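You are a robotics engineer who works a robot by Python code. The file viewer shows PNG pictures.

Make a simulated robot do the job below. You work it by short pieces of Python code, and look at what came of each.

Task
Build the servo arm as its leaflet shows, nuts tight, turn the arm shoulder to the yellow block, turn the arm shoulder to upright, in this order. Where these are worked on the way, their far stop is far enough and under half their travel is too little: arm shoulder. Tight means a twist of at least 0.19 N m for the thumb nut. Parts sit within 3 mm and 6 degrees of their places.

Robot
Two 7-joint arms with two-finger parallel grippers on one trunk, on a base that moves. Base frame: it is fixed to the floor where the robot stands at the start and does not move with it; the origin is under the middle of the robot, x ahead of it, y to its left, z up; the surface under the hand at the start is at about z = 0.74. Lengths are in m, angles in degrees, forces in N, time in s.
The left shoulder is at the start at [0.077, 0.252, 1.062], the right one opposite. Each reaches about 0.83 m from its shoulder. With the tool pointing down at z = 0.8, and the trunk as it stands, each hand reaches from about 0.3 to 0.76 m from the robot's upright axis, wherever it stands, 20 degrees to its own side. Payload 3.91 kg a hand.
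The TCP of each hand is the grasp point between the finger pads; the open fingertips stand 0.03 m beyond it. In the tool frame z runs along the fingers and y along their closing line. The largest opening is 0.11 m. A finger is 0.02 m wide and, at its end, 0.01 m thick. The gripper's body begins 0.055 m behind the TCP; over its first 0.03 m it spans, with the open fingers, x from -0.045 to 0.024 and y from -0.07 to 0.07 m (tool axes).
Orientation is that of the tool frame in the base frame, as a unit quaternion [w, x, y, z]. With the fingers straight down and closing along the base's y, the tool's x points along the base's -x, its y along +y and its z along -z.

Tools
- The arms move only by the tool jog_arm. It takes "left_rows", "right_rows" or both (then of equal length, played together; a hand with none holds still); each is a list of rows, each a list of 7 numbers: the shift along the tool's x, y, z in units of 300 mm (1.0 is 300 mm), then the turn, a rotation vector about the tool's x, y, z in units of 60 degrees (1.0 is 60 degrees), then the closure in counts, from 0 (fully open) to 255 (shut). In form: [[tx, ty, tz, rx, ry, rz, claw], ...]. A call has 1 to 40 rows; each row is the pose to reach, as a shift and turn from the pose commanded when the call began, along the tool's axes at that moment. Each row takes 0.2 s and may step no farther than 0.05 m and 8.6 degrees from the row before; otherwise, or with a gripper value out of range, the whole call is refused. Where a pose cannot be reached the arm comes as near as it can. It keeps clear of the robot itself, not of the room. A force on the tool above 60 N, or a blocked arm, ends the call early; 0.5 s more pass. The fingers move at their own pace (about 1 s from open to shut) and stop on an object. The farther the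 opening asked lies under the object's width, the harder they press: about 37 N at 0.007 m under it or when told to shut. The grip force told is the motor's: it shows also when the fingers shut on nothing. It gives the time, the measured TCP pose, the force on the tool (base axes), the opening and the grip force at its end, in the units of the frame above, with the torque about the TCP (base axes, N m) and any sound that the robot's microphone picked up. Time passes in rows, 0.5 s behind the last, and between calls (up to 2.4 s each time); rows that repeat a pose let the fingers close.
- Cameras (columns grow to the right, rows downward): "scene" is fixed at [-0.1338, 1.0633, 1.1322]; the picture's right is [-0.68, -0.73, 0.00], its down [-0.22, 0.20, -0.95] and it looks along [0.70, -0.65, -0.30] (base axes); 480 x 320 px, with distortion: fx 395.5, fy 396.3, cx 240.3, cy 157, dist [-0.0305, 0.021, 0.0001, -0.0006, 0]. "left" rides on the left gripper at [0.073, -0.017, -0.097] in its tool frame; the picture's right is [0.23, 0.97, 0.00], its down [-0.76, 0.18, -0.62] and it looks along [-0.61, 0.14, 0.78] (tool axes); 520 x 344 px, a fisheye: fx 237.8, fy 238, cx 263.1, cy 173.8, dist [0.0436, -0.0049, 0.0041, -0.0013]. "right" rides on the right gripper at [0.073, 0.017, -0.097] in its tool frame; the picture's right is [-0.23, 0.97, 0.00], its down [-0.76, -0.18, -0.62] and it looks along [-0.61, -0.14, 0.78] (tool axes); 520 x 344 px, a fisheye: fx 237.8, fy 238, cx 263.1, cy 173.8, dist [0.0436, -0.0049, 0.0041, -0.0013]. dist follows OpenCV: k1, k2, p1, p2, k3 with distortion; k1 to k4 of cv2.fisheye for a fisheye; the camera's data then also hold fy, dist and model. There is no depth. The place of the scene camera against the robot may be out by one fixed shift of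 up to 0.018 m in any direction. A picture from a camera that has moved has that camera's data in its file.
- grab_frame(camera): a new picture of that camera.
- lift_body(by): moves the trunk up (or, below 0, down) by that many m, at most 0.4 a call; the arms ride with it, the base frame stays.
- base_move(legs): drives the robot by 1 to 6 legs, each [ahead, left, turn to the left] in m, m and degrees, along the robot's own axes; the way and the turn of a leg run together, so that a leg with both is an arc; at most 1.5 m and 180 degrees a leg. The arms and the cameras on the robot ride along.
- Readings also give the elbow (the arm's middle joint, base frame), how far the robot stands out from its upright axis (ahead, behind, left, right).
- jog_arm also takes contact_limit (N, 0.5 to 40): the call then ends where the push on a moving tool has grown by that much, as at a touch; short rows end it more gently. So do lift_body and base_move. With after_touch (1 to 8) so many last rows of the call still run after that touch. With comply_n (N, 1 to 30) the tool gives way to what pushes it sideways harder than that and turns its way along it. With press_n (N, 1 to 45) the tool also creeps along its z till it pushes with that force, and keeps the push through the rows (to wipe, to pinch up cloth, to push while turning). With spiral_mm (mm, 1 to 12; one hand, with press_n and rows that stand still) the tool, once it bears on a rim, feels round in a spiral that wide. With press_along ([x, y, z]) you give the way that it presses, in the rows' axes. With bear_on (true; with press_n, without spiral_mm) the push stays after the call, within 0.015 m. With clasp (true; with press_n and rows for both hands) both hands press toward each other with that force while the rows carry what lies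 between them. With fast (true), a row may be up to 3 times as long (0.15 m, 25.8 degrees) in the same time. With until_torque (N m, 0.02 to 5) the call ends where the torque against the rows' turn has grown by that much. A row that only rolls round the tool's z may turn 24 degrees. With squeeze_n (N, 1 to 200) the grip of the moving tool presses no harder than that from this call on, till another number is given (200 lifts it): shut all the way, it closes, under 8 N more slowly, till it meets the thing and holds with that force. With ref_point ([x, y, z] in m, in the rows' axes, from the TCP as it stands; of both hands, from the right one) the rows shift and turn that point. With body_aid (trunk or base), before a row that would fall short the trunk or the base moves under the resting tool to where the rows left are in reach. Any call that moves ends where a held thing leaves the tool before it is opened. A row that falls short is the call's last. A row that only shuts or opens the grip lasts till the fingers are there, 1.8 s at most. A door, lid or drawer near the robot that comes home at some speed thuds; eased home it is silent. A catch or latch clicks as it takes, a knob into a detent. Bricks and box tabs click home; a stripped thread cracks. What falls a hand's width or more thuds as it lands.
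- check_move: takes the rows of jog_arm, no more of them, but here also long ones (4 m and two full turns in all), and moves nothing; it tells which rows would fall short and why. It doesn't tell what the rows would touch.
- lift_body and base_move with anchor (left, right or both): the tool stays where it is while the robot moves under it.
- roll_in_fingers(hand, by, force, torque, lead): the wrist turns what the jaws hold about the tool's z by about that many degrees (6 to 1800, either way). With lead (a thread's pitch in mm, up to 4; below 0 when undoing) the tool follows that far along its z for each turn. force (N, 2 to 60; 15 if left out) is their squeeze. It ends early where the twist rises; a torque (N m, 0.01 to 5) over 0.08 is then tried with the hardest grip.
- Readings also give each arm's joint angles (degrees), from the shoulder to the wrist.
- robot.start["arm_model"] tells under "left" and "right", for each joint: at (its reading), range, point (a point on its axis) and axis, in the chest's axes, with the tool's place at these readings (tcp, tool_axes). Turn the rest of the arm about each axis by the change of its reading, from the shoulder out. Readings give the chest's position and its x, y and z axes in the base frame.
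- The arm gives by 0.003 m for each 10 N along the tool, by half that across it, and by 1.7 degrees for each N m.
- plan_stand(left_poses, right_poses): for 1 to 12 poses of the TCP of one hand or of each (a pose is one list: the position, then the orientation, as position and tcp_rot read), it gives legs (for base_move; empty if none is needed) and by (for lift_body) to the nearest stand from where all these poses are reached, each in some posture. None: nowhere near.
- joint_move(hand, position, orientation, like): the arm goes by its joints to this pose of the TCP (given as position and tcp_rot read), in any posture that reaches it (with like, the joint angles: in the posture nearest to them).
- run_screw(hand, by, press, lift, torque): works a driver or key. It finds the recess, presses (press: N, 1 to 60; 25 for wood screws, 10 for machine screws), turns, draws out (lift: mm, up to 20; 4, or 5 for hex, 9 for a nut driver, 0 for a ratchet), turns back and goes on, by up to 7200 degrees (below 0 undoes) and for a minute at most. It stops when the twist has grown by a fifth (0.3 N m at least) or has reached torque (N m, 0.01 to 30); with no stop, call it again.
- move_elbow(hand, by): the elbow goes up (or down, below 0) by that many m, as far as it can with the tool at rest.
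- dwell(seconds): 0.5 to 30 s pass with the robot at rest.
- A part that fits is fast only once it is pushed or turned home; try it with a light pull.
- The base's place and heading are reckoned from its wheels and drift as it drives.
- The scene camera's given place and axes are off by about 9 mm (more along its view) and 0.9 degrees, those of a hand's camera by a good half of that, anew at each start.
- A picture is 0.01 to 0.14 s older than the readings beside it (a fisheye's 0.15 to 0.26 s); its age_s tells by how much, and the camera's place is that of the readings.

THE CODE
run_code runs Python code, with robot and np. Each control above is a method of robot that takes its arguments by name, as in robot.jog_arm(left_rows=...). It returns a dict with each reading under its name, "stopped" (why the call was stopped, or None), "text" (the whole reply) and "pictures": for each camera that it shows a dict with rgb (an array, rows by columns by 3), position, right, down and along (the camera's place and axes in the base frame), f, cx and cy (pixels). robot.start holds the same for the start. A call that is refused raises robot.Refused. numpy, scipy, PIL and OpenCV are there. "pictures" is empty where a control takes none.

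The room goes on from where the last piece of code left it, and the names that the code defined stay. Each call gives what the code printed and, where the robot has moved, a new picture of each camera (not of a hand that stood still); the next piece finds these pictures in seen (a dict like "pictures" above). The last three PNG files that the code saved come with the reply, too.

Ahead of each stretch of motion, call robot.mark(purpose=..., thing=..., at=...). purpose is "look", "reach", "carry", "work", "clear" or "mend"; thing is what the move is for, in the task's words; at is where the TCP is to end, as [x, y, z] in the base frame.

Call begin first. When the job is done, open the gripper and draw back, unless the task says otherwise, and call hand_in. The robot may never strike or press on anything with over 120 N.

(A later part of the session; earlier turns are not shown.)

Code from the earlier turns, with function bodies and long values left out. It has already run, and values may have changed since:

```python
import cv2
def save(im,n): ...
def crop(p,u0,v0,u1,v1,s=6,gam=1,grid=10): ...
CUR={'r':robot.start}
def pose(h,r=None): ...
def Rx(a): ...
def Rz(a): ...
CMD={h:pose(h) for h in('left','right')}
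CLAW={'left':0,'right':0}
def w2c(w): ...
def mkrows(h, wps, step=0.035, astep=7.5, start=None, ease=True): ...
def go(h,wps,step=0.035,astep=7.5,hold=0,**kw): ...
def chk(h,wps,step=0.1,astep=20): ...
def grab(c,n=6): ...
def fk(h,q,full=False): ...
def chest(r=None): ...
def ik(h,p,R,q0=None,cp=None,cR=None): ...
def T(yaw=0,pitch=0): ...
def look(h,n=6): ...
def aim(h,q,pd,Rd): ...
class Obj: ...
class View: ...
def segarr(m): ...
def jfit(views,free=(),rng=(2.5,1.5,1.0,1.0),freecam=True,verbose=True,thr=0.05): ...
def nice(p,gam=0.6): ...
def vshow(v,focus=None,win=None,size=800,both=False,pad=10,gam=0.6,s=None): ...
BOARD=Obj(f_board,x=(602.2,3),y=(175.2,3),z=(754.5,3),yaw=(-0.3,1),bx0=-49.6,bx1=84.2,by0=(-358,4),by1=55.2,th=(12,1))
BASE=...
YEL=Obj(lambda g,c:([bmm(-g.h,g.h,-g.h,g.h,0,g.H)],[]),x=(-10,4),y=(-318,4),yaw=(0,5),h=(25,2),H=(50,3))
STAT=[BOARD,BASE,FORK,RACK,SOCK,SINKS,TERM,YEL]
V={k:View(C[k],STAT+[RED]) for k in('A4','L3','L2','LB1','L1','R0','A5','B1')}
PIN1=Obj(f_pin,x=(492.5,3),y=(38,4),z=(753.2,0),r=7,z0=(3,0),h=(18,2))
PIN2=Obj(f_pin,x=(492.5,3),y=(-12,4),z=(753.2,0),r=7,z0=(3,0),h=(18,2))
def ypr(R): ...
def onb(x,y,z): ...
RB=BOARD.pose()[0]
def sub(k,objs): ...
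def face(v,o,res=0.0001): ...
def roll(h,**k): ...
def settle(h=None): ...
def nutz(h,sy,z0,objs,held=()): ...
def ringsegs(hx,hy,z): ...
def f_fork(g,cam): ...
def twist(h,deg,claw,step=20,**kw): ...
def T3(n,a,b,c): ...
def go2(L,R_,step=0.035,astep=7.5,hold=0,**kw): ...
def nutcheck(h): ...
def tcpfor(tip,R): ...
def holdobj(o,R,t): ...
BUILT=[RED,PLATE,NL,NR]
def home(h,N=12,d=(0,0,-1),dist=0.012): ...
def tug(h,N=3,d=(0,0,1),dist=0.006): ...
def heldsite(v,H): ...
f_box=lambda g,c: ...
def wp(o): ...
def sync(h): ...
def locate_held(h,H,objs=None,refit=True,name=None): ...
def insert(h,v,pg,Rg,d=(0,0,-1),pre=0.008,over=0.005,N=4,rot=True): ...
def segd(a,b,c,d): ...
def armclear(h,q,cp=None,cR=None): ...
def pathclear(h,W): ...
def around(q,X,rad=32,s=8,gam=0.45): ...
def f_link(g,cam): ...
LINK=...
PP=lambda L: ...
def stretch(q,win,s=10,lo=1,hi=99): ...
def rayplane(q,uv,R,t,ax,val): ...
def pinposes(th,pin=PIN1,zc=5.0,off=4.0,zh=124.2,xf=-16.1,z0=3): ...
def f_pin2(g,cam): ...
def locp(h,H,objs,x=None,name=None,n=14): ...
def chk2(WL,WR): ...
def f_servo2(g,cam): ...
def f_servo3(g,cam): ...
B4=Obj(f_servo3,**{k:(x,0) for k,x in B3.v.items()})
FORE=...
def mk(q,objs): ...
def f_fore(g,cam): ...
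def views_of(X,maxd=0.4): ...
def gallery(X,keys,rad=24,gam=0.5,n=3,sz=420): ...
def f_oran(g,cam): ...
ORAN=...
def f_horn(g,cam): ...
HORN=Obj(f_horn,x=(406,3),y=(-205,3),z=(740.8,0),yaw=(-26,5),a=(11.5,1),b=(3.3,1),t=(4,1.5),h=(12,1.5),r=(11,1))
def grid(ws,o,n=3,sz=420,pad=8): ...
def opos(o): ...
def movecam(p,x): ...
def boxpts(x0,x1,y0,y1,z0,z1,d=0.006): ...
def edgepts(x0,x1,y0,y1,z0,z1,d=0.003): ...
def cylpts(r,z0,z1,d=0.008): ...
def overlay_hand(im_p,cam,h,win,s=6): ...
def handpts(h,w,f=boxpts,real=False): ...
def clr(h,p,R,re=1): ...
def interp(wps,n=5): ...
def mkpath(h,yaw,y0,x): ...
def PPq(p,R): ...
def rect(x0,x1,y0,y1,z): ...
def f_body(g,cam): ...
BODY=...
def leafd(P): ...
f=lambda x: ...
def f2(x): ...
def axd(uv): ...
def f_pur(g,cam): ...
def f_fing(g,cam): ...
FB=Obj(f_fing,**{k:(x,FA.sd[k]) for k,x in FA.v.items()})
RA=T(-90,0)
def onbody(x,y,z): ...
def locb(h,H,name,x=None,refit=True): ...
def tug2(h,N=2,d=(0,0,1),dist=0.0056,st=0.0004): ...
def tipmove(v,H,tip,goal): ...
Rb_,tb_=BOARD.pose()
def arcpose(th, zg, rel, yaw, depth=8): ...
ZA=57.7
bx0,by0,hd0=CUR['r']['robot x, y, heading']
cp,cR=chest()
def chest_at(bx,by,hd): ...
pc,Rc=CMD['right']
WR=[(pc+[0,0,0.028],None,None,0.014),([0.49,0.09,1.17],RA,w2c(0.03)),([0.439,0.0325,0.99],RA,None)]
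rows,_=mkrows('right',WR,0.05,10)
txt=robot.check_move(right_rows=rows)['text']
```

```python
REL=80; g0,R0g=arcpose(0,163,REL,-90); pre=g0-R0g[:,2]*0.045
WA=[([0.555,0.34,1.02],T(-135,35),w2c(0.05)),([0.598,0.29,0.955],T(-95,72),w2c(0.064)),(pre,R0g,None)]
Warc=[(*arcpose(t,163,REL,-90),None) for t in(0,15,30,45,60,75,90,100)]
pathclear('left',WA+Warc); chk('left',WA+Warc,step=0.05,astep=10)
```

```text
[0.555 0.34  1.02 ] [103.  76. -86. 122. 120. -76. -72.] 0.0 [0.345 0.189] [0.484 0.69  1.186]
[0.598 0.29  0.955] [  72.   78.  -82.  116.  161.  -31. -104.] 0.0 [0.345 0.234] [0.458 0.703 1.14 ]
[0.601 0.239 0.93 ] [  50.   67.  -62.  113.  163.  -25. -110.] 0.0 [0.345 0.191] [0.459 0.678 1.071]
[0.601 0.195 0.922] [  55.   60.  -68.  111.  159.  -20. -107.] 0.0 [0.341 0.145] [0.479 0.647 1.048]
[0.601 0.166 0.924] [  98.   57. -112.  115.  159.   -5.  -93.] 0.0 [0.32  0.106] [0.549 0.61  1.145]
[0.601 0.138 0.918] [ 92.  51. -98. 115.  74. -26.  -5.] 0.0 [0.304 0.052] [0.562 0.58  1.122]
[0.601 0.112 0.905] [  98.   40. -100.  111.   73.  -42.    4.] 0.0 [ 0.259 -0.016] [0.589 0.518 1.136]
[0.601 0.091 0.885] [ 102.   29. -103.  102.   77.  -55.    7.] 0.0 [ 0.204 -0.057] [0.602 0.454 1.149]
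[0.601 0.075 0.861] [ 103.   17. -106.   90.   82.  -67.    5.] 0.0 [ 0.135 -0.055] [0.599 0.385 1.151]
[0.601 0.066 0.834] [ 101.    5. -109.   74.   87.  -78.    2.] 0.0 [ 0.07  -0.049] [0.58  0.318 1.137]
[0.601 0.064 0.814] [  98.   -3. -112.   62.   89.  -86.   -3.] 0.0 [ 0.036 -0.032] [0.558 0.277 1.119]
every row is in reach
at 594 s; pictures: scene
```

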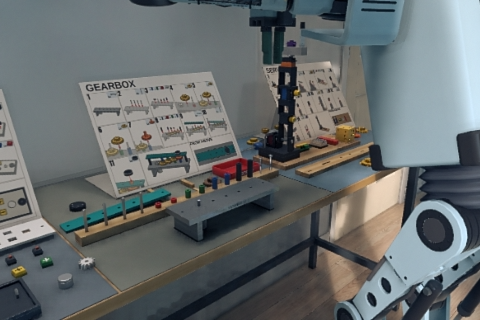

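```python
for REL in(60,65,70):
    g0,R0g=arcpose(0,163,REL,-90); pre=g0-R0g[:,2]*0.045
    WA=[([0.555,0.33,1.03],T(-135,28),w2c(0.05)),([0.598,0.28,0.98],T(-95,REL-6),w2c(0.064)),(pre,R0g,None)]
    Warc=[(*arcpose(t,163,REL,-90),None) for t in(0,10,20,30,45,60,75,90,97)]
    q_=np.array(CUR['r']['left_joint angles']); out=[]
    for p_,R_ in interp([pose('left')]+[(np.array(w[0]),w[1]) for w in WA+Warc],4):
        q_,e=ik('left',p_,R_,q0=q_); out.append((q_,e))
    print(REL); [print('   ',o[0],o[1]) for o in out[8::4]]
    chk('left',WA+Warc,step=0.05,astep=10)
```

```text
60
    [ 103.   78. -103.  124.  122.  -32.  -56.] 0.0
    [  98.   70. -105.  122.  120.  -16.  -54.] 0.0
    [ 100.   61. -111.  118.  114.   -9.  -47.] 0.0
    [ 117.   52. -126.  119.   81.  -11.   -3.] 0.0
    [ 119.   44. -125.  117.   78.  -22.    6.] 0.0
    [ 122.   36. -125.  113.   83.  -31.    9.] 0.0
    [ 122.   22. -125.  104.   93.  -44.    8.] 0.0
    [ 120.   10. -125.   90.  101.  -57.    4.] 0.0
    [ 114.   -3. -127.   73.  107.  -72.   -1.] 0.0
    [ 105.  -15. -131.   50.  109.  -87.   -9.] 0.0
    [  97.  -22. -132.   32.  106.  -96.  -16.] 0.0
every row is in reach
65
    [  99.   78. -101.  123.  132.  -29.  -68.] 0.0
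    [ 89.  71. -98. 120. 138. -16. -76.] 0.0
    [  90.   63. -103.  117.  135.  -10.  -72.] 0.0
    [ 120.   50. -134.  118.  136.   -0.  -58.] 0.0
    [ 132.   35. -146.  117.  163.    3.  -72.] 0.4
    [ 121.   37. -127.  114.   79.  -24.   10.] 0.0
    [ 123.   25. -127.  106.   90.  -37.    9.] 0.0
    [ 121.   12. -127.   94.  100.  -51.    5.] 0.0
    [ 116.    0. -128.   78.  107.  -65.    1.] 0.0
    [ 108.  -12. -131.   57.  111.  -80.   -6.] 0.0
    [ 102.  -18. -134.   44.  111.  -88.  -11.] 0.0
every row is in reach
70
    [ 94.  79. -99. 121. 144. -28. -81.] 0.0
    [ 79.  71. -91. 118. 156. -17. -96.] 0.0
    [ 81.  63. -94. 115. 155. -12. -95.] 0.0
    [ 110.   55. -124.  117.  153.   -3.  -82.] 0.0
    [ 126.   41. -141.  117.  161.    3.  -76.] 0.0
    [ 132.   29. -146.  113.  163.    1.  -68.] 10.4
    [ 124.   26. -130.  108.   88.  -30.   11.] 0.0
    [ 123.   14. -129.   97.   99.  -43.    6.] 0.0
    [ 118.    2. -129.   82.  107.  -58.    2.] 0.0
    [ 111.   -9. -132.   64.  111.  -74.   -4.] 0.0
    [ 106.  -14. -134.   52.  111.  -81.   -8.] 0.0
every row is in reach
at 594 s; pictures: scene
```

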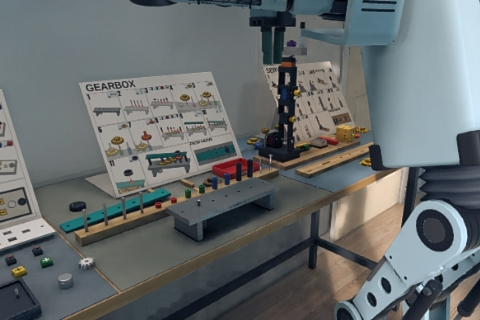

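```python
REL=65; g0,R0g=arcpose(0,163,REL,-90); pre=g0-R0g[:,2]*0.048
WA=[([0.555,0.33,1.03],T(-135,28),w2c(0.05)),([0.598,0.28,0.98],T(-95,REL-6),w2c(0.064)),(pre+[0,0.002,0],R0g,None,0.02)]
robot.mark(purpose='reach',thing='arm shoulder',at=[float(a) for a in g0])
r=go('left',WA,hold=2); print(r['left_elbow'])
p=look('left',10); v=View(p,STAT+BUILT,sig=(3,3,2,.4,.25,.25),x=V['L45'].x); jfit([v],rng=(5,3,2,1.2,1)); V['L46']=v
save(vshow(v,win=(130,0,400,240),size=1000,both=True),'a.png')
print(np.round((v.q['tp']-pre)*1e3,1),ypr(R0g.T@v.q['tR']))
```

```text
t 597.9 stopped: None | p [0.601  0.2376 0.9487] z [ 0.    -0.906 -0.424] y [ 1.    -0.     0.002] F [0.4, -0.4, -0.4] M [0.01, -0.01, -0.01] w 0.0639 gf 0.0 q [78.3, 71.6, -86.5, 120.3, 129.8, -18.4, -68.9]
   > left joints allow a turn about the tool's z of: [120.0, -270.0]
[0.4827, 0.6788, 1.1317]
view 0 [ 1.57 -2.4   0.28  0.12  0.09  0.11] sd [0.09 0.11 0.1  0.03 0.02 0.03] n 1048 med 0.25
[ 1.2 -1.9  1.6] [ 0.05  0.05 -0.12]
at 598 s; pictures: scene, left, a.png
```

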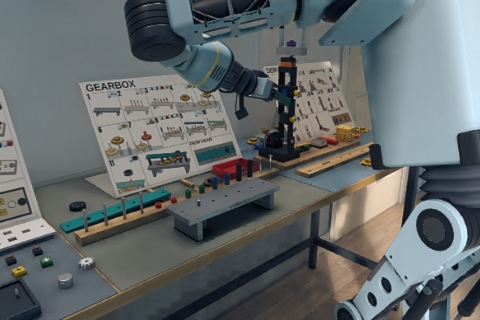

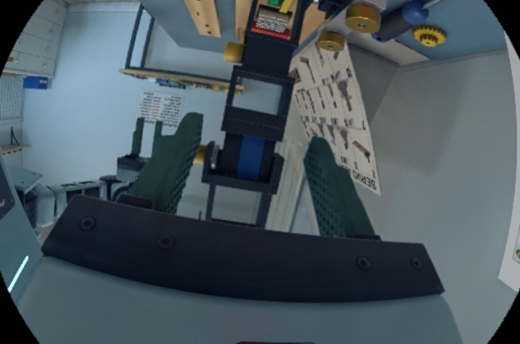

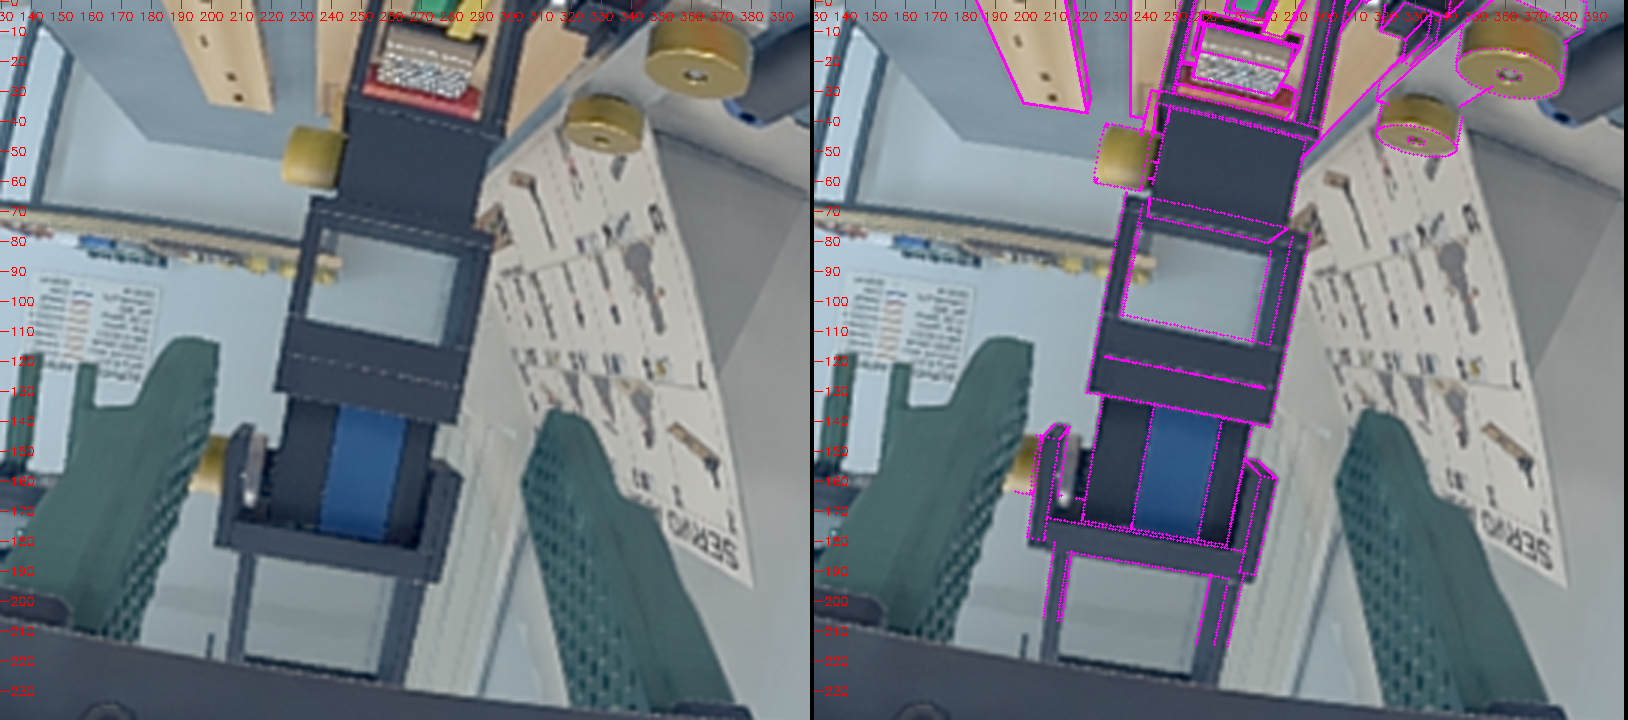

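```python
import inspect
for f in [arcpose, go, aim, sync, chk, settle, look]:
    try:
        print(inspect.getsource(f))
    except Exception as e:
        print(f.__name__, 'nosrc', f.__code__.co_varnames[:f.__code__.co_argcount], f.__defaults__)
print(CMD['left'])
print(g0,pre)
print({k:CUR['r'][k] for k in CUR['r'] if k not in ('pictures','text')})
```

```text
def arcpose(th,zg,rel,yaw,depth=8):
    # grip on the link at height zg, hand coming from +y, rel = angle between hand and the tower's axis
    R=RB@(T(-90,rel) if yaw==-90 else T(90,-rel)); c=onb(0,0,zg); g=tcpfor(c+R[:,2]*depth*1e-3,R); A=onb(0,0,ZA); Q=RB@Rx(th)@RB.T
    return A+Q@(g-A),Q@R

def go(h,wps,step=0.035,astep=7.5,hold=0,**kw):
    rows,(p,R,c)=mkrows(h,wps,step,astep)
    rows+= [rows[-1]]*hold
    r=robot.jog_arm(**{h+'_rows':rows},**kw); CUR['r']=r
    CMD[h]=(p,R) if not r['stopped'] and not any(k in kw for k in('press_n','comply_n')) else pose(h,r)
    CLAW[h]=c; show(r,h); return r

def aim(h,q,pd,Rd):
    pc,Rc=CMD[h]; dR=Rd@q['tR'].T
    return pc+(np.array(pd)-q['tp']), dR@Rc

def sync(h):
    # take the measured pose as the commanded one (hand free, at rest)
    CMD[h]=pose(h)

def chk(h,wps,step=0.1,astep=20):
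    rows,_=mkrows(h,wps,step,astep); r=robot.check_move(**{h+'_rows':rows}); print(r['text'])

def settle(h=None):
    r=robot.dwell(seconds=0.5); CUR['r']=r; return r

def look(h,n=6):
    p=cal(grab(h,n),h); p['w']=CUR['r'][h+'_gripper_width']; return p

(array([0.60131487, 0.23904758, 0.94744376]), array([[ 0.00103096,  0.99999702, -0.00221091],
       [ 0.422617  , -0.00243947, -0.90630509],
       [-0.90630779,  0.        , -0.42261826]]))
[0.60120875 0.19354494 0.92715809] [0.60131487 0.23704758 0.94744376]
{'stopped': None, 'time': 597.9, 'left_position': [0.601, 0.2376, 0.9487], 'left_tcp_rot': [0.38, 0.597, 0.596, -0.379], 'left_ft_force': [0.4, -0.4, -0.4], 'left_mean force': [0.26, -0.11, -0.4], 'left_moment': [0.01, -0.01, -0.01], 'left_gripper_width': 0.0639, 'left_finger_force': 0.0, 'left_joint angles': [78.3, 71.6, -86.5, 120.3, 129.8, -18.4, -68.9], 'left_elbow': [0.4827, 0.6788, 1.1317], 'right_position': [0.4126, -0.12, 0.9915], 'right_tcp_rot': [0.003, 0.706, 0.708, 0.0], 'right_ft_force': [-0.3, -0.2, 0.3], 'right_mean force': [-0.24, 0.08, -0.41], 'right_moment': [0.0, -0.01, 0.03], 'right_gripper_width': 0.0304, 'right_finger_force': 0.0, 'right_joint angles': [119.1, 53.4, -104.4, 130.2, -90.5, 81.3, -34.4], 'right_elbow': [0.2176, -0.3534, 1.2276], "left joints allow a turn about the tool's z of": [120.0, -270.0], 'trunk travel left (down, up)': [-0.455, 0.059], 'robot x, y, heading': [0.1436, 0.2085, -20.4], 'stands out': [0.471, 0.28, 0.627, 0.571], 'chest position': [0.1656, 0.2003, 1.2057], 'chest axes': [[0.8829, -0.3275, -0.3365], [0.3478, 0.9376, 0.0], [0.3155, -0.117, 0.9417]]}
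at 598 s; pictures: none, as the robot has not moved
```

```python
robot.mark(purpose='reach', thing='arm shoulder', at=[float(x) for x in g0])
r=robot.move_elbow(hand='left',by=-0.12); CUR['r']=r
print(r['text'])
p=look('left',6); save(nice(p['rgb']) if 0 else p['rgb'],'a.png')
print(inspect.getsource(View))
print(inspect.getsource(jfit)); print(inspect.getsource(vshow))
```

```text
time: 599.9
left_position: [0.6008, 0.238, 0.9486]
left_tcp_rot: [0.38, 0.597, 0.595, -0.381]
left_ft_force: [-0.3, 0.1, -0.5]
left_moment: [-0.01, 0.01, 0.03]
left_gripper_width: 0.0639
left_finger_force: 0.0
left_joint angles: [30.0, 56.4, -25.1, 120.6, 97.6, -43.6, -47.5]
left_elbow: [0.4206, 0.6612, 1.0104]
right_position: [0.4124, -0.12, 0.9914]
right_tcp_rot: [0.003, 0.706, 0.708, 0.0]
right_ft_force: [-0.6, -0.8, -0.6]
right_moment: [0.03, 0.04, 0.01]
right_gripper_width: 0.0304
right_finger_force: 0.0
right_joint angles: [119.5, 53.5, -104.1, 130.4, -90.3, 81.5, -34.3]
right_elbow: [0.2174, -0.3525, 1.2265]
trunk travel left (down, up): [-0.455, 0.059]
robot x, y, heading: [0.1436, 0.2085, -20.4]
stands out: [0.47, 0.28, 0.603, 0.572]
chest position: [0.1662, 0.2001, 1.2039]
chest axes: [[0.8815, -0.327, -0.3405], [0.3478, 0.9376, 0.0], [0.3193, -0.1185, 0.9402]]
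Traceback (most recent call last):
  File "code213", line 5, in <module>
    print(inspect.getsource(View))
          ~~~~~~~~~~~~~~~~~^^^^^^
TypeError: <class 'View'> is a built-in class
at 600 s; pictures: scene, a.png
```

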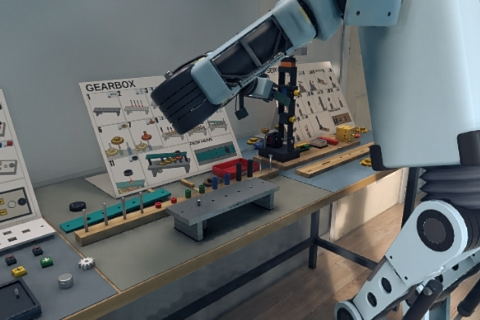

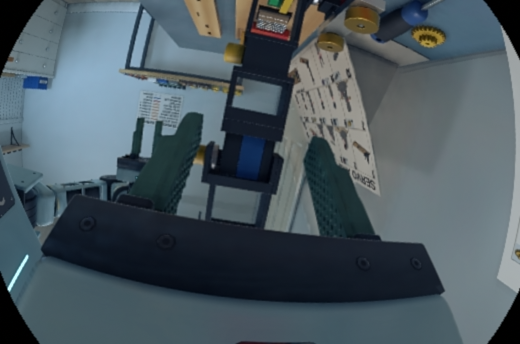

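```python
v0=V['L46']
v=View(p,v0.objs,x=v0.x,sig=v0.sig); V['L47']=v
jfit([v],[],rng=(3,2,1.5,1,1))
q=v.q; print((q['tp']-pre)*1e3, ypr(q['tR']), ypr(R0g))
save(vshow(v,win=(130,0,400,240),size=900),'a.png')
```

```text
view 0 [ 1.78 -2.18  0.34  0.19  0.2   0.2 ] sd [0.09 0.11 0.1  0.03 0.02 0.03] n 1035 med 0.26
[ 1.30911173 -1.27577787  1.38243546] [  90.15   64.82 -179.84] [ 89.86  65.   180.  ]
at 600 s; pictures: a.png
```

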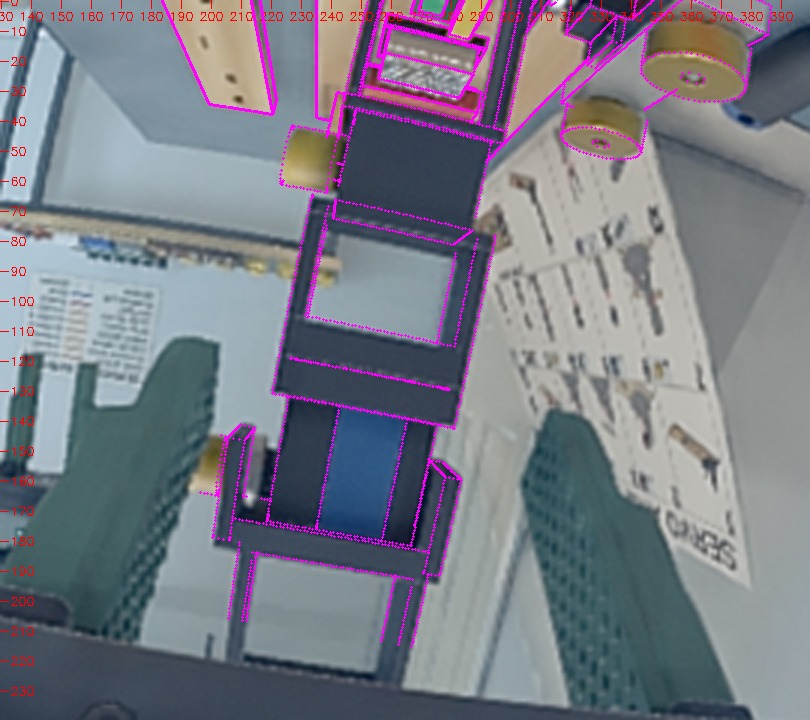

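```python
sync('left')
pa,Ra=aim('left',q,g0,R0g)
print(CLAW['left'],w2c(0.064))
robot.mark(purpose='reach', thing='arm shoulder', at=[float(x) for x in pa])
r=go('left',[(pa,Ra,CLAW['left'])],step=0.012,hold=2,contact_limit=4)
p=look('left',6); v=View(p,v0.objs,x=v.x,sig=v0.sig); V['L48']=v
jfit([v],[],rng=(3,2,1.5,1,1))
q=v.q; print((q['tp']-g0)*1e3, ypr(q['tR']), ypr(R0g))
save(vshow(v,win=(110,0,420,260),size=900),'a.png')
```

```text
106.63636363636364 106.63636363636364
t 602.9 stopped: None | p [0.5998 0.1956 0.9266] z [-0.003 -0.906 -0.424] y [ 1.    -0.004  0.001] F [-0.2, 0.0, -0.4] M [0.04, 0.01, -0.02] w 0.0639 gf 0.0 q [34.7, 49.2, -31.7, 117.6, 88.7, -43.3, -43.3]
   > left joints allow a turn about the tool's z of: [120.0, -210.0]
view 0 [ 1.59 -1.27  0.71  0.11 -0.05  0.13] sd [0.06 0.08 0.07 0.02 0.02 0.02] n 1047 med 0.26
[-0.8696012   0.04800717  0.71534467] [ 89.77  64.84 179.75] [ 89.86  65.   180.  ]
at 603 s; pictures: scene, left, a.png
```

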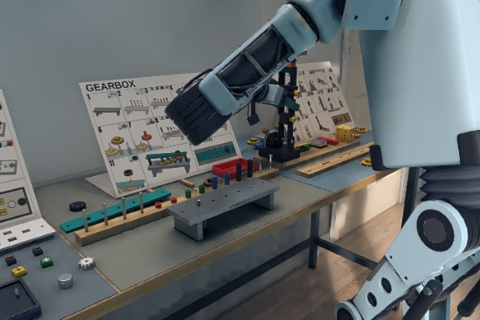

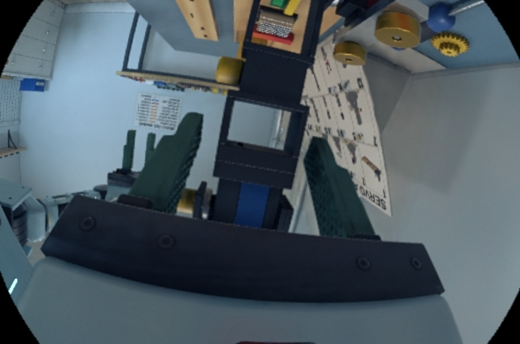

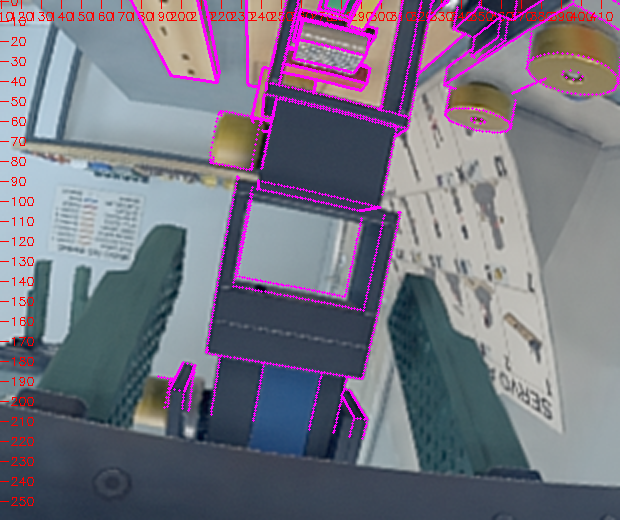

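```python
pc,Rc=CMD['left']
pg=pc+np.array([0.0007,0,-0.0005])
robot.mark(purpose='reach', thing='arm shoulder', at=[float(x) for x in pg])
r=go('left',[(pg,Rc,255)],hold=3,squeeze_n=14)
p=look('left',6); v=View(p,v0.objs,x=v.x,sig=v0.sig); V['L49']=v
jfit([v],[],rng=(3,2,1.5,1,1))
q=v.q; print((q['tp']-g0)*1e3, ypr(q['tR']), ypr(R0g)); print(r['left_mean force'] if 'left_mean force' in r else None)
save(vshow(v,win=(110,0,420,260),size=900),'a.png')
```

```text
t 605.6 stopped: None | p [0.5986 0.1967 0.9262] z [-0.004 -0.905 -0.424] y [ 1.    -0.006  0.002] F [-0.6, -0.7, -0.6] M [0.02, -0.02, -0.03] w 0.0435 gf 11.4 q [34.6, 49.1, -31.7, 117.5, 88.7, -43.3, -43.4]
   > left joints allow a turn about the tool's z of: [120.0, -210.0]
view 0 [ 2.24 -1.48  1.32  0.04 -0.16  0.1 ] sd [0.06 0.08 0.08 0.02 0.02 0.02] n 940 med 0.24
[ 0.05349283  1.13081685 -0.25216139] [ 89.49  64.84 179.48] [ 89.86  65.   180.  ]
[0.23, -0.04, 0.18]
at 606 s; pictures: scene, left, a.png
```

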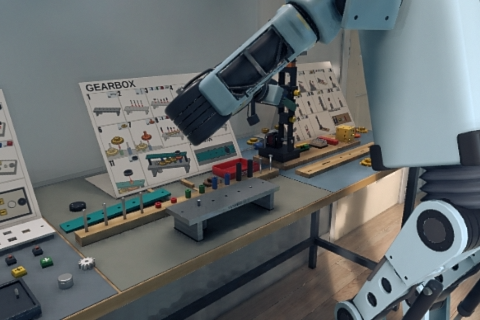

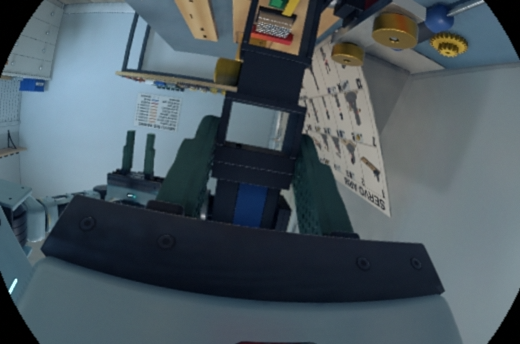

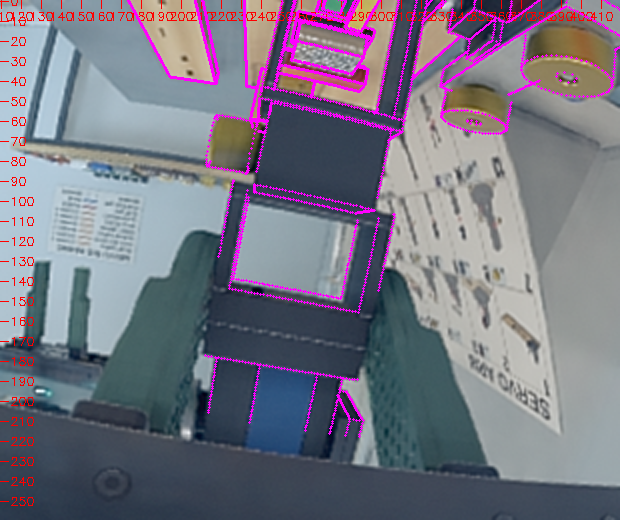

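```python
P0,R0=CMD['left']; P0=P0.copy(); R0=R0.copy()
Acmd=onb(0,0,ZA)+(P0-q['tp']); print(Acmd, np.linalg.norm((P0-Acmd)[1:]))
def arcc(th):
    Q=RB@Rx(th)@RB.T
    return Acmd+Q@(P0-Acmd),Q@R0
Pm0,Rm0=pose('left')
wps=[(*arcc(t),255) for t in np.arange(3,76,3)]
robot.mark(purpose='work', thing='arm shoulder', at=[float(x) for x in arcc(90)[0]])
r=go('left',wps,hold=2,contact_limit=15)
print(r['left_mean force'] if 'left_mean force' in r else None, r['left_elbow'])
pr=look('right',4); save(pr['rgb'],'a.png')
```

```text
[0.59998528 0.17579117 0.81259359] 0.11557870491797384
t 612.1 stopped: None | p [0.6    0.071  0.8616] z [ 0.003  0.172 -0.985] y [1.    0.001 0.003] F [-1.6, -2.1, 2.5] M [0.09, -0.08, 0.03] w 0.0435 gf 10.9 q [79.3, 7.6, -72.8, 79.3, 56.9, -105.3, -4.2]
   > left joints allow a turn about the tool's z of: [170.0, -180.0]
[-2.78, -2.55, 1.97] [0.5499, 0.342, 1.0365]
at 612 s; pictures: scene, left, a.png
```

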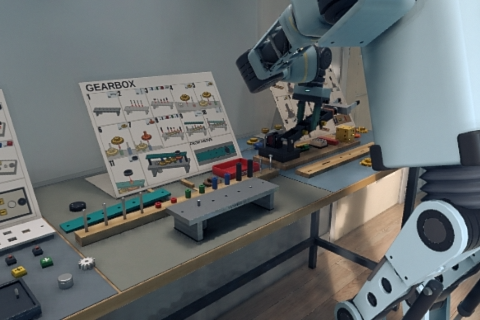

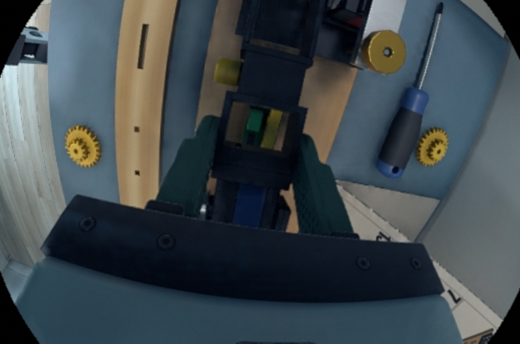

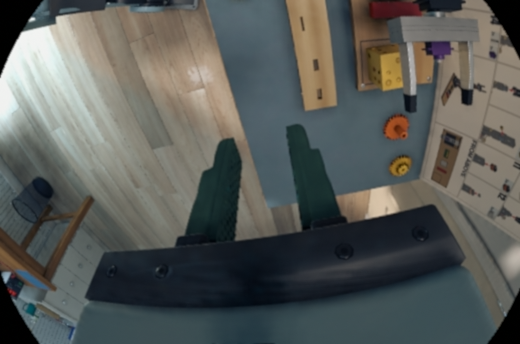

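```python
print(YEL.v, [ (o.v) for o in BUILT[-5:]])
from PIL import Image
im=nice(pr,0.7)['rgb']
c=Image.fromarray(np.uint8(im)).crop((340,0,500,150)).resize((960,900),Image.BICUBIC); c.save('a.png')
s=grab('scene',8); im=nice(s,0.6)['rgb']
c=Image.fromarray(np.uint8(im)).crop((250,70,380,175)).resize((1040,840),Image.BICUBIC); c.save('b.png')
```

```text
{'x': np.float64(-10.147483751192139), 'y': np.float64(-317.3445275979558), 'yaw': np.float64(4.007037625902623), 'h': np.float64(24.44527366986242), 'H': np.float64(48.58578846652938)} [{'x': -10.2, 'y': 0.2, 'z': 306.0, 'yaw': 0.0, 'a': np.float64(10.683168272252491), 'b': np.float64(3.6764586097094085), 't': np.float64(3.7675067159129667), 'h': np.float64(12.249895516983777), 'r': np.float64(10.916337278585738)}, {'x': -10.2, 'y': 0.0, 'z': 309.4, 'yaw': -0.2, 'hx': np.float64(46.072537444269386), 'hy': np.float64(13.014459588161255), 'H': np.float64(21.650186365063547), 'sx': np.float64(37.132402228417895), 'sa': np.float64(3.4509075023402542), 'sb': np.float64(8.437471192546392), 'px': np.float64(0.051064630514109116), 'pa': np.float64(11.96163610425854), 'pb': np.float64(6.369838542638295)}, {'x': 0.0, 'y': 0.0, 'z': 12.0, 'yaw': 0.0, 'L': np.float64(22.93036228701665), 'W': np.float64(12.058391732090978), 'H': np.float64(21.9444050508773), 'E': np.float64(15.761935422620374), 'e1': np.float64(16.880135325438065), 'sx': np.float64(-0.05573407808007633), 'bh': 3.0, 'br': 5.0, 'sz': 28.0, 'sr': 2.5}, {'x': 37.1, 'y': 0.0, 'z': 22.0, 'yaw': 0.0, 'pitch': 0.0, 'roll': 0.0, 'H': np.float64(64.57471994691704), 'z1': np.float64(47.8404264265894), 't': np.float64(3.037292448421846), 'tt': np.float64(3.3040657461852487), 'w0': np.float64(8.235475876839116), 'w3': np.float64(7.246068159525112), 'w2': np.float64(6.639584082052874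), 'w1': np.float64(4.778020408930335)}, {'x': -37.1, 'y': 0.0, 'z': 22.0, 'yaw': 0.0, 'pitch': 0.0, 'roll': 0.0, 'H': np.float64(64.48856132858612), 'z1': np.float64(47.83074702619825), 't': np.float64(2.835544938058861), 'tt': np.float64(3.365514257702937), 'w0': np.float64(8.424935925213418), 'w3': np.float64(7.3548182894748315), 'w2': np.float64(6.586514462941478), 'w1': np.float64(4.636093311624816)}]
at 612 s; pictures: a.png, b.png
```

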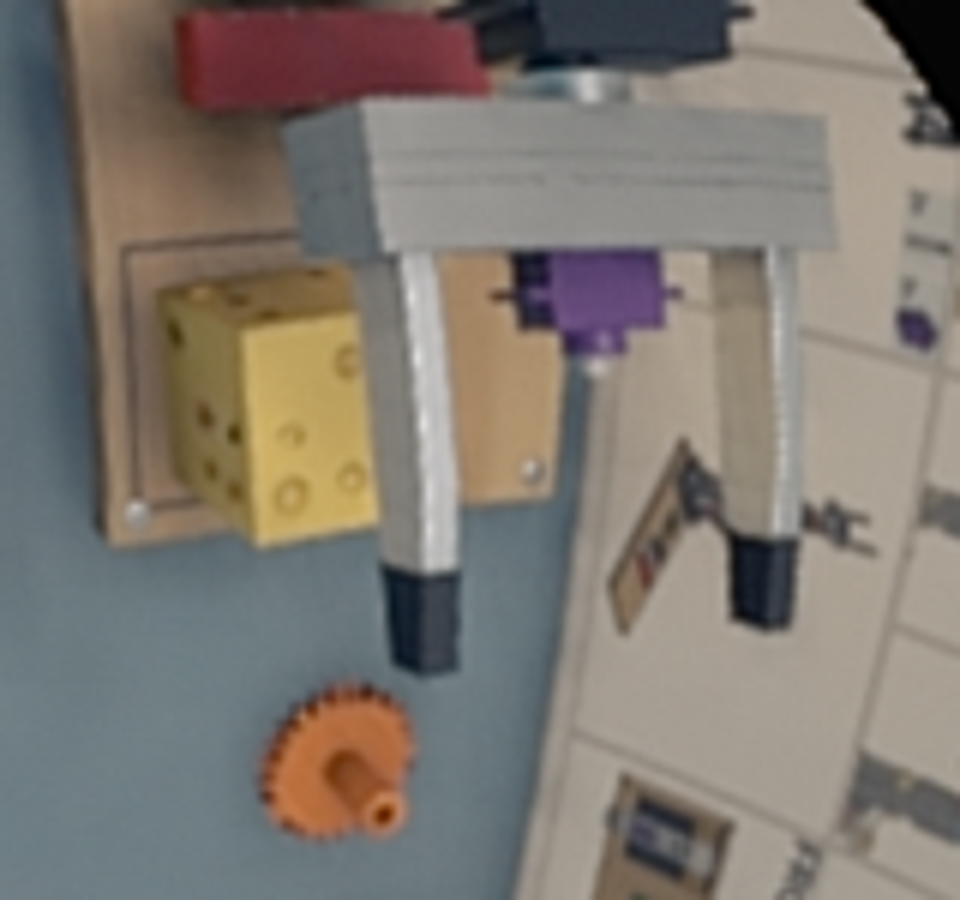

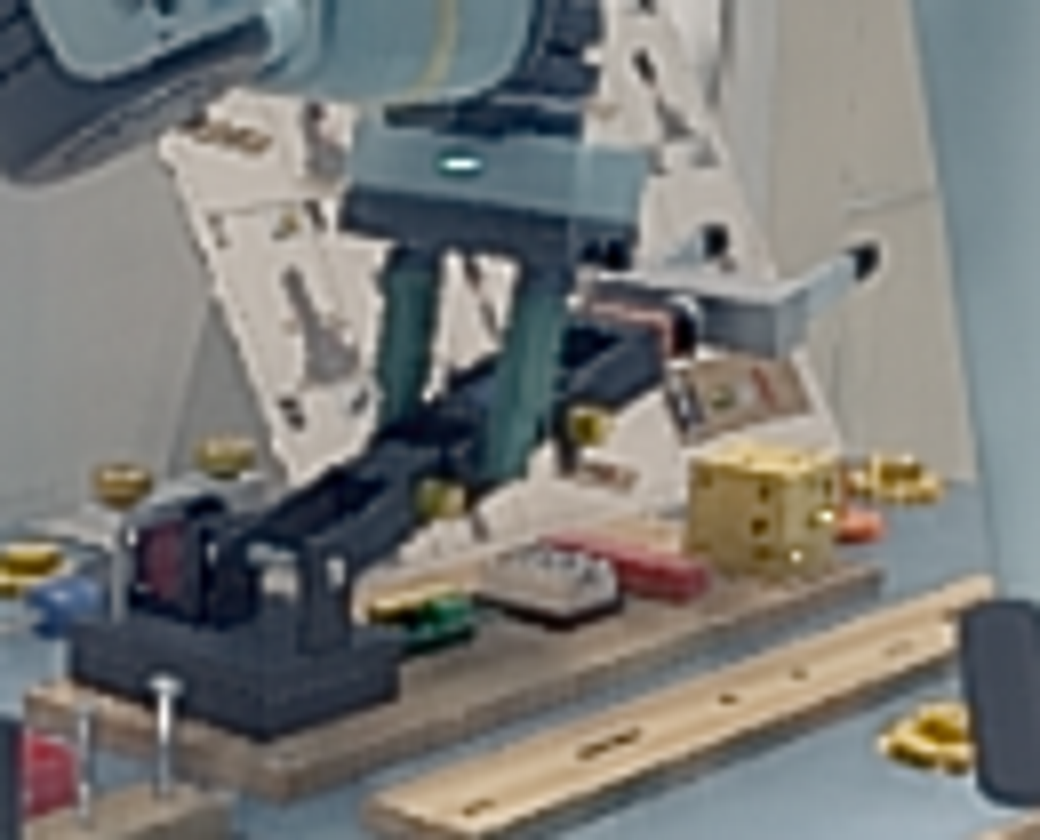

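```python
ths=list(np.arange(77,88.1,1.8))+list(np.arange(88.5,99.1,0.6))
wps=[(*arcc(t),255) for t in ths]; print(len(wps))
robot.mark(purpose='work', thing='arm shoulder', at=[float(x) for x in arcc(93)[0]])
r=go('left',wps,hold=2,contact_limit=5)
print(r['text'])
def thnow():
    pm,Rm=pose('left'); Am=Acmd+(Pm0-P0)
    a=(Pm0-Am); b=(pm-Am)
    return np.degrees(np.arctan2(b[2],b[1])-np.arctan2(a[2],a[1])), np.linalg.norm(b[1:])-np.linalg.norm(a[1:]), np.degrees(cv2.Rodrigues(Rm@Rm0.T)[0].ravel())
print(thnow())
pr=look('right',6); im=nice(pr,0.7)['rgb']
c=Image.fromarray(np.uint8(im)).crop((340,0,500,150)).resize((960,900),Image.BICUBIC); c.save('a.png')
s=grab('scene',8); im=nice(s,0.6)['rgb']
c=Image.fromarray(np.uint8(im)).crop((250,70,380,175)).resize((1040,840),Image.BICUBIC); c.save('b.png')
```

```text
25
t 614.6 stopped: stopped in row 10 (left hand): the force on the tool changed by as much as was asked; the commanded pose now lies on the row's line, as far along as the tool got | p [0.5985 0.0617 0.8371] z [ 0.004  0.394 -0.919] y [ 1.    -0.007  0.001] F [-2.5, -3.5, 0.3] M [0.05, 0.06, 0.05] w 0.0435 gf 11.1 q [82.9, -2.1, -81.6, 61.7, 59.1, -108.1, -7.3]
   > left joints allow a turn about the tool's z of: [160.0, -180.0]
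   > stopped in row 10 (left hand): the force on the tool changed by as much as was asked; the commanded pose now lies on the row's line, as far along as the tool got
time: 614.6
left_position: [0.5985, 0.0617, 0.8371]
left_tcp_rot: [-0.141, 0.695, 0.69, 0.143]
left_ft_force: [-2.5, -3.5, 0.3]
left_moment: [0.05, 0.06, 0.05]
left_gripper_width: 0.0435
left_finger_force: 11.1
left_joint angles: [82.9, -2.1, -81.6, 61.7, 59.1, -108.1, -7.3]
left_elbow: [0.5339, 0.2903, 1.0541]
right_position: [0.4123, -0.1202, 0.9915]
right_tcp_rot: [0.004, 0.706, 0.708, 0.001]
right_ft_force: [0.6, -0.2, -0.2]
right_moment: [-0.01, -0.01, -0.05]
right_gripper_width: 0.0304
right_finger_force: 0.2
right_joint angles: [119.3, 53.4, -104.2, 130.3, -90.4, 81.4, -34.4]
right_elbow: [0.22, -0.3529, 1.2281]
left joints allow a turn about the tool's z of: [160.0, -180.0]
trunk travel left (down, up): [-0.455, 0.059]
robot x, y, heading: [0.1436, 0.2085, -20.4]
stands out: [0.558, 0.28, 0.309, 0.572]
chest position: [0.1657, 0.2006, 1.205]
chest axes: [[0.8822, -0.3272, -0.3385], [0.3478, 0.9376, 0.0002], [0.3173, -0.1179, 0.941]]
stopped in row 10 (left hand): the force on the tool changed by as much as was asked; the commanded pose now lies on the row's line, as far along as the tool got
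(np.float64(87.81730572099069), np.float64(0.002069636795318061), array([88.06082377, -0.55130728,  0.05092498]))
at 615 s; pictures: scene, left, a.png, b.png
```

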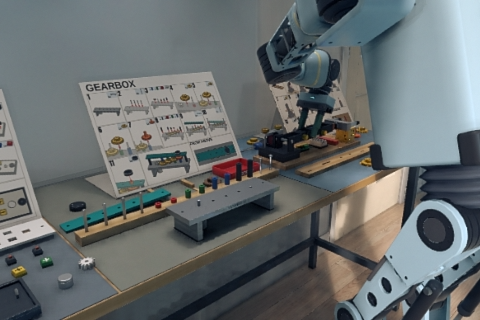

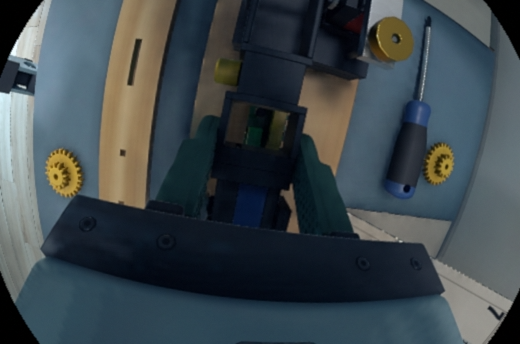

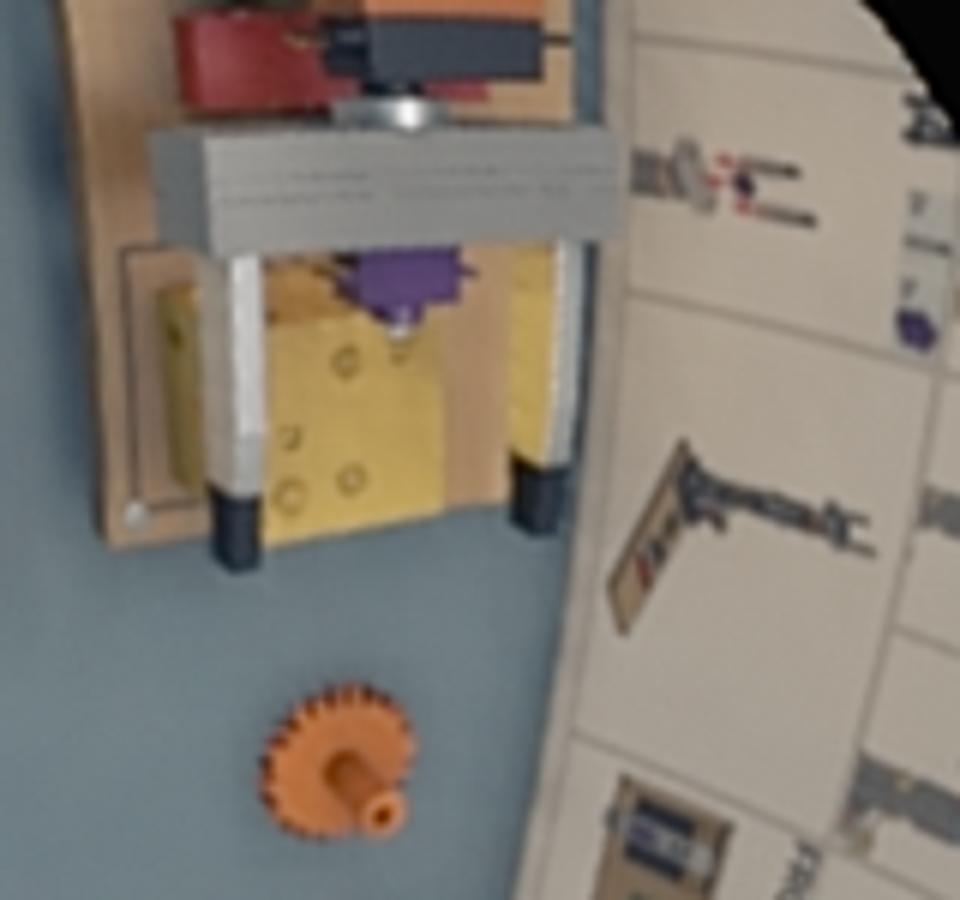

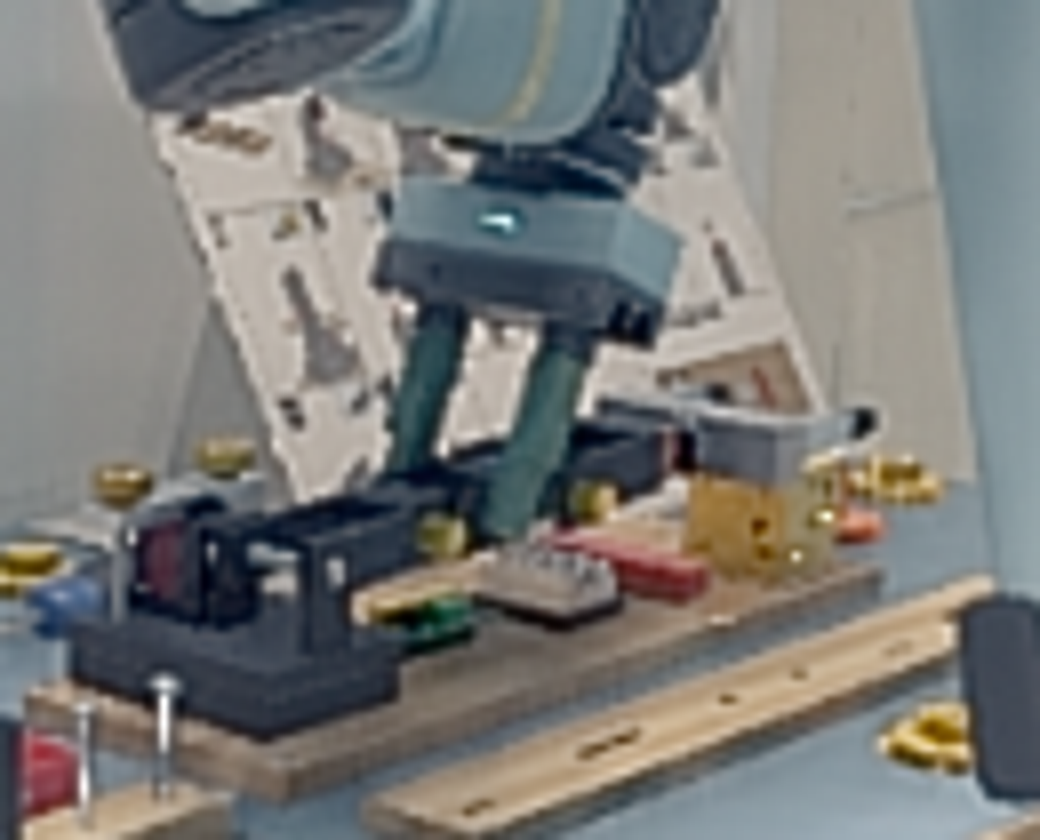

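```python
names={id(o):k for k,o in globals().items() if isinstance(o,Obj)}
print([(names.get(id(o)),names.get(id(o.parent))) for o in BUILT])
print([(names.get(id(o)),names.get(id(o.parent))) for o in STAT])
```

```text
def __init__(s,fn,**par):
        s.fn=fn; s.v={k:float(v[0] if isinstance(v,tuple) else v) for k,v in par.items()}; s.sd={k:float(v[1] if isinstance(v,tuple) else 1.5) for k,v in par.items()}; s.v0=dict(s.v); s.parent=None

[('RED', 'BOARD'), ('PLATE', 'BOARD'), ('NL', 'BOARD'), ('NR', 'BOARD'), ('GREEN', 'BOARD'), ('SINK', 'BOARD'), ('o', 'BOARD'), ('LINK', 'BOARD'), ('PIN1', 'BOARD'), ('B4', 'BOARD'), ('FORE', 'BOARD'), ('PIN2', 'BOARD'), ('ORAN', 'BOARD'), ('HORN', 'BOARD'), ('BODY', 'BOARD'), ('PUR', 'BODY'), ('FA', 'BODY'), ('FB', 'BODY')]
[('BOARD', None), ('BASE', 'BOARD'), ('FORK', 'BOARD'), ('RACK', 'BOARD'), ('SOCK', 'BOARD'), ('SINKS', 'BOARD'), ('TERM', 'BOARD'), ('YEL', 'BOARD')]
at 615 s; pictures: none, as the robot has not moved
```

```python
AX=Obj(lambda o,c:([],[]),x=(0,0),y=(0,1.0),z=(ZA,1.0),roll=(88,4),yaw=(0,0.5)); AX.parent=BOARD
AX0=Obj(lambda o,c:([],[]),z=(-ZA,0)); AX0.parent=AX
SW=[LINK,PIN1,B4,FORE,PIN2,ORAN,HORN,BODY]
for o in SW: o.parent=AX0
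vr=View(pr,STAT+BUILT,sig=(4,4,3,.6,.4,.4)); V['R88']=vr
save(vshow(vr,win=(330,0,500,150),size=900,both=False),'b.png')
jfit([vr],[AX],rng=(4,3,2,1.5,1,1))
save(vshow(vr,win=(330,0,500,150),size=900,both=False),'a.png')
print(AX)
```

```text
y=0.83(0.2) z=58.14(0.8) roll=88.08(0.2) yaw=-0.09(0.1)
view 0 [ 1.91 -2.02 -1.25  0.22 -0.03 -0.27] sd [0.76 1.01 0.7  0.09 0.14 0.15] n 474 med 0.13
x=0.00 y=0.83 z=58.14 roll=88.08 yaw=-0.09
at 615 s; pictures: b.png, a.png
```

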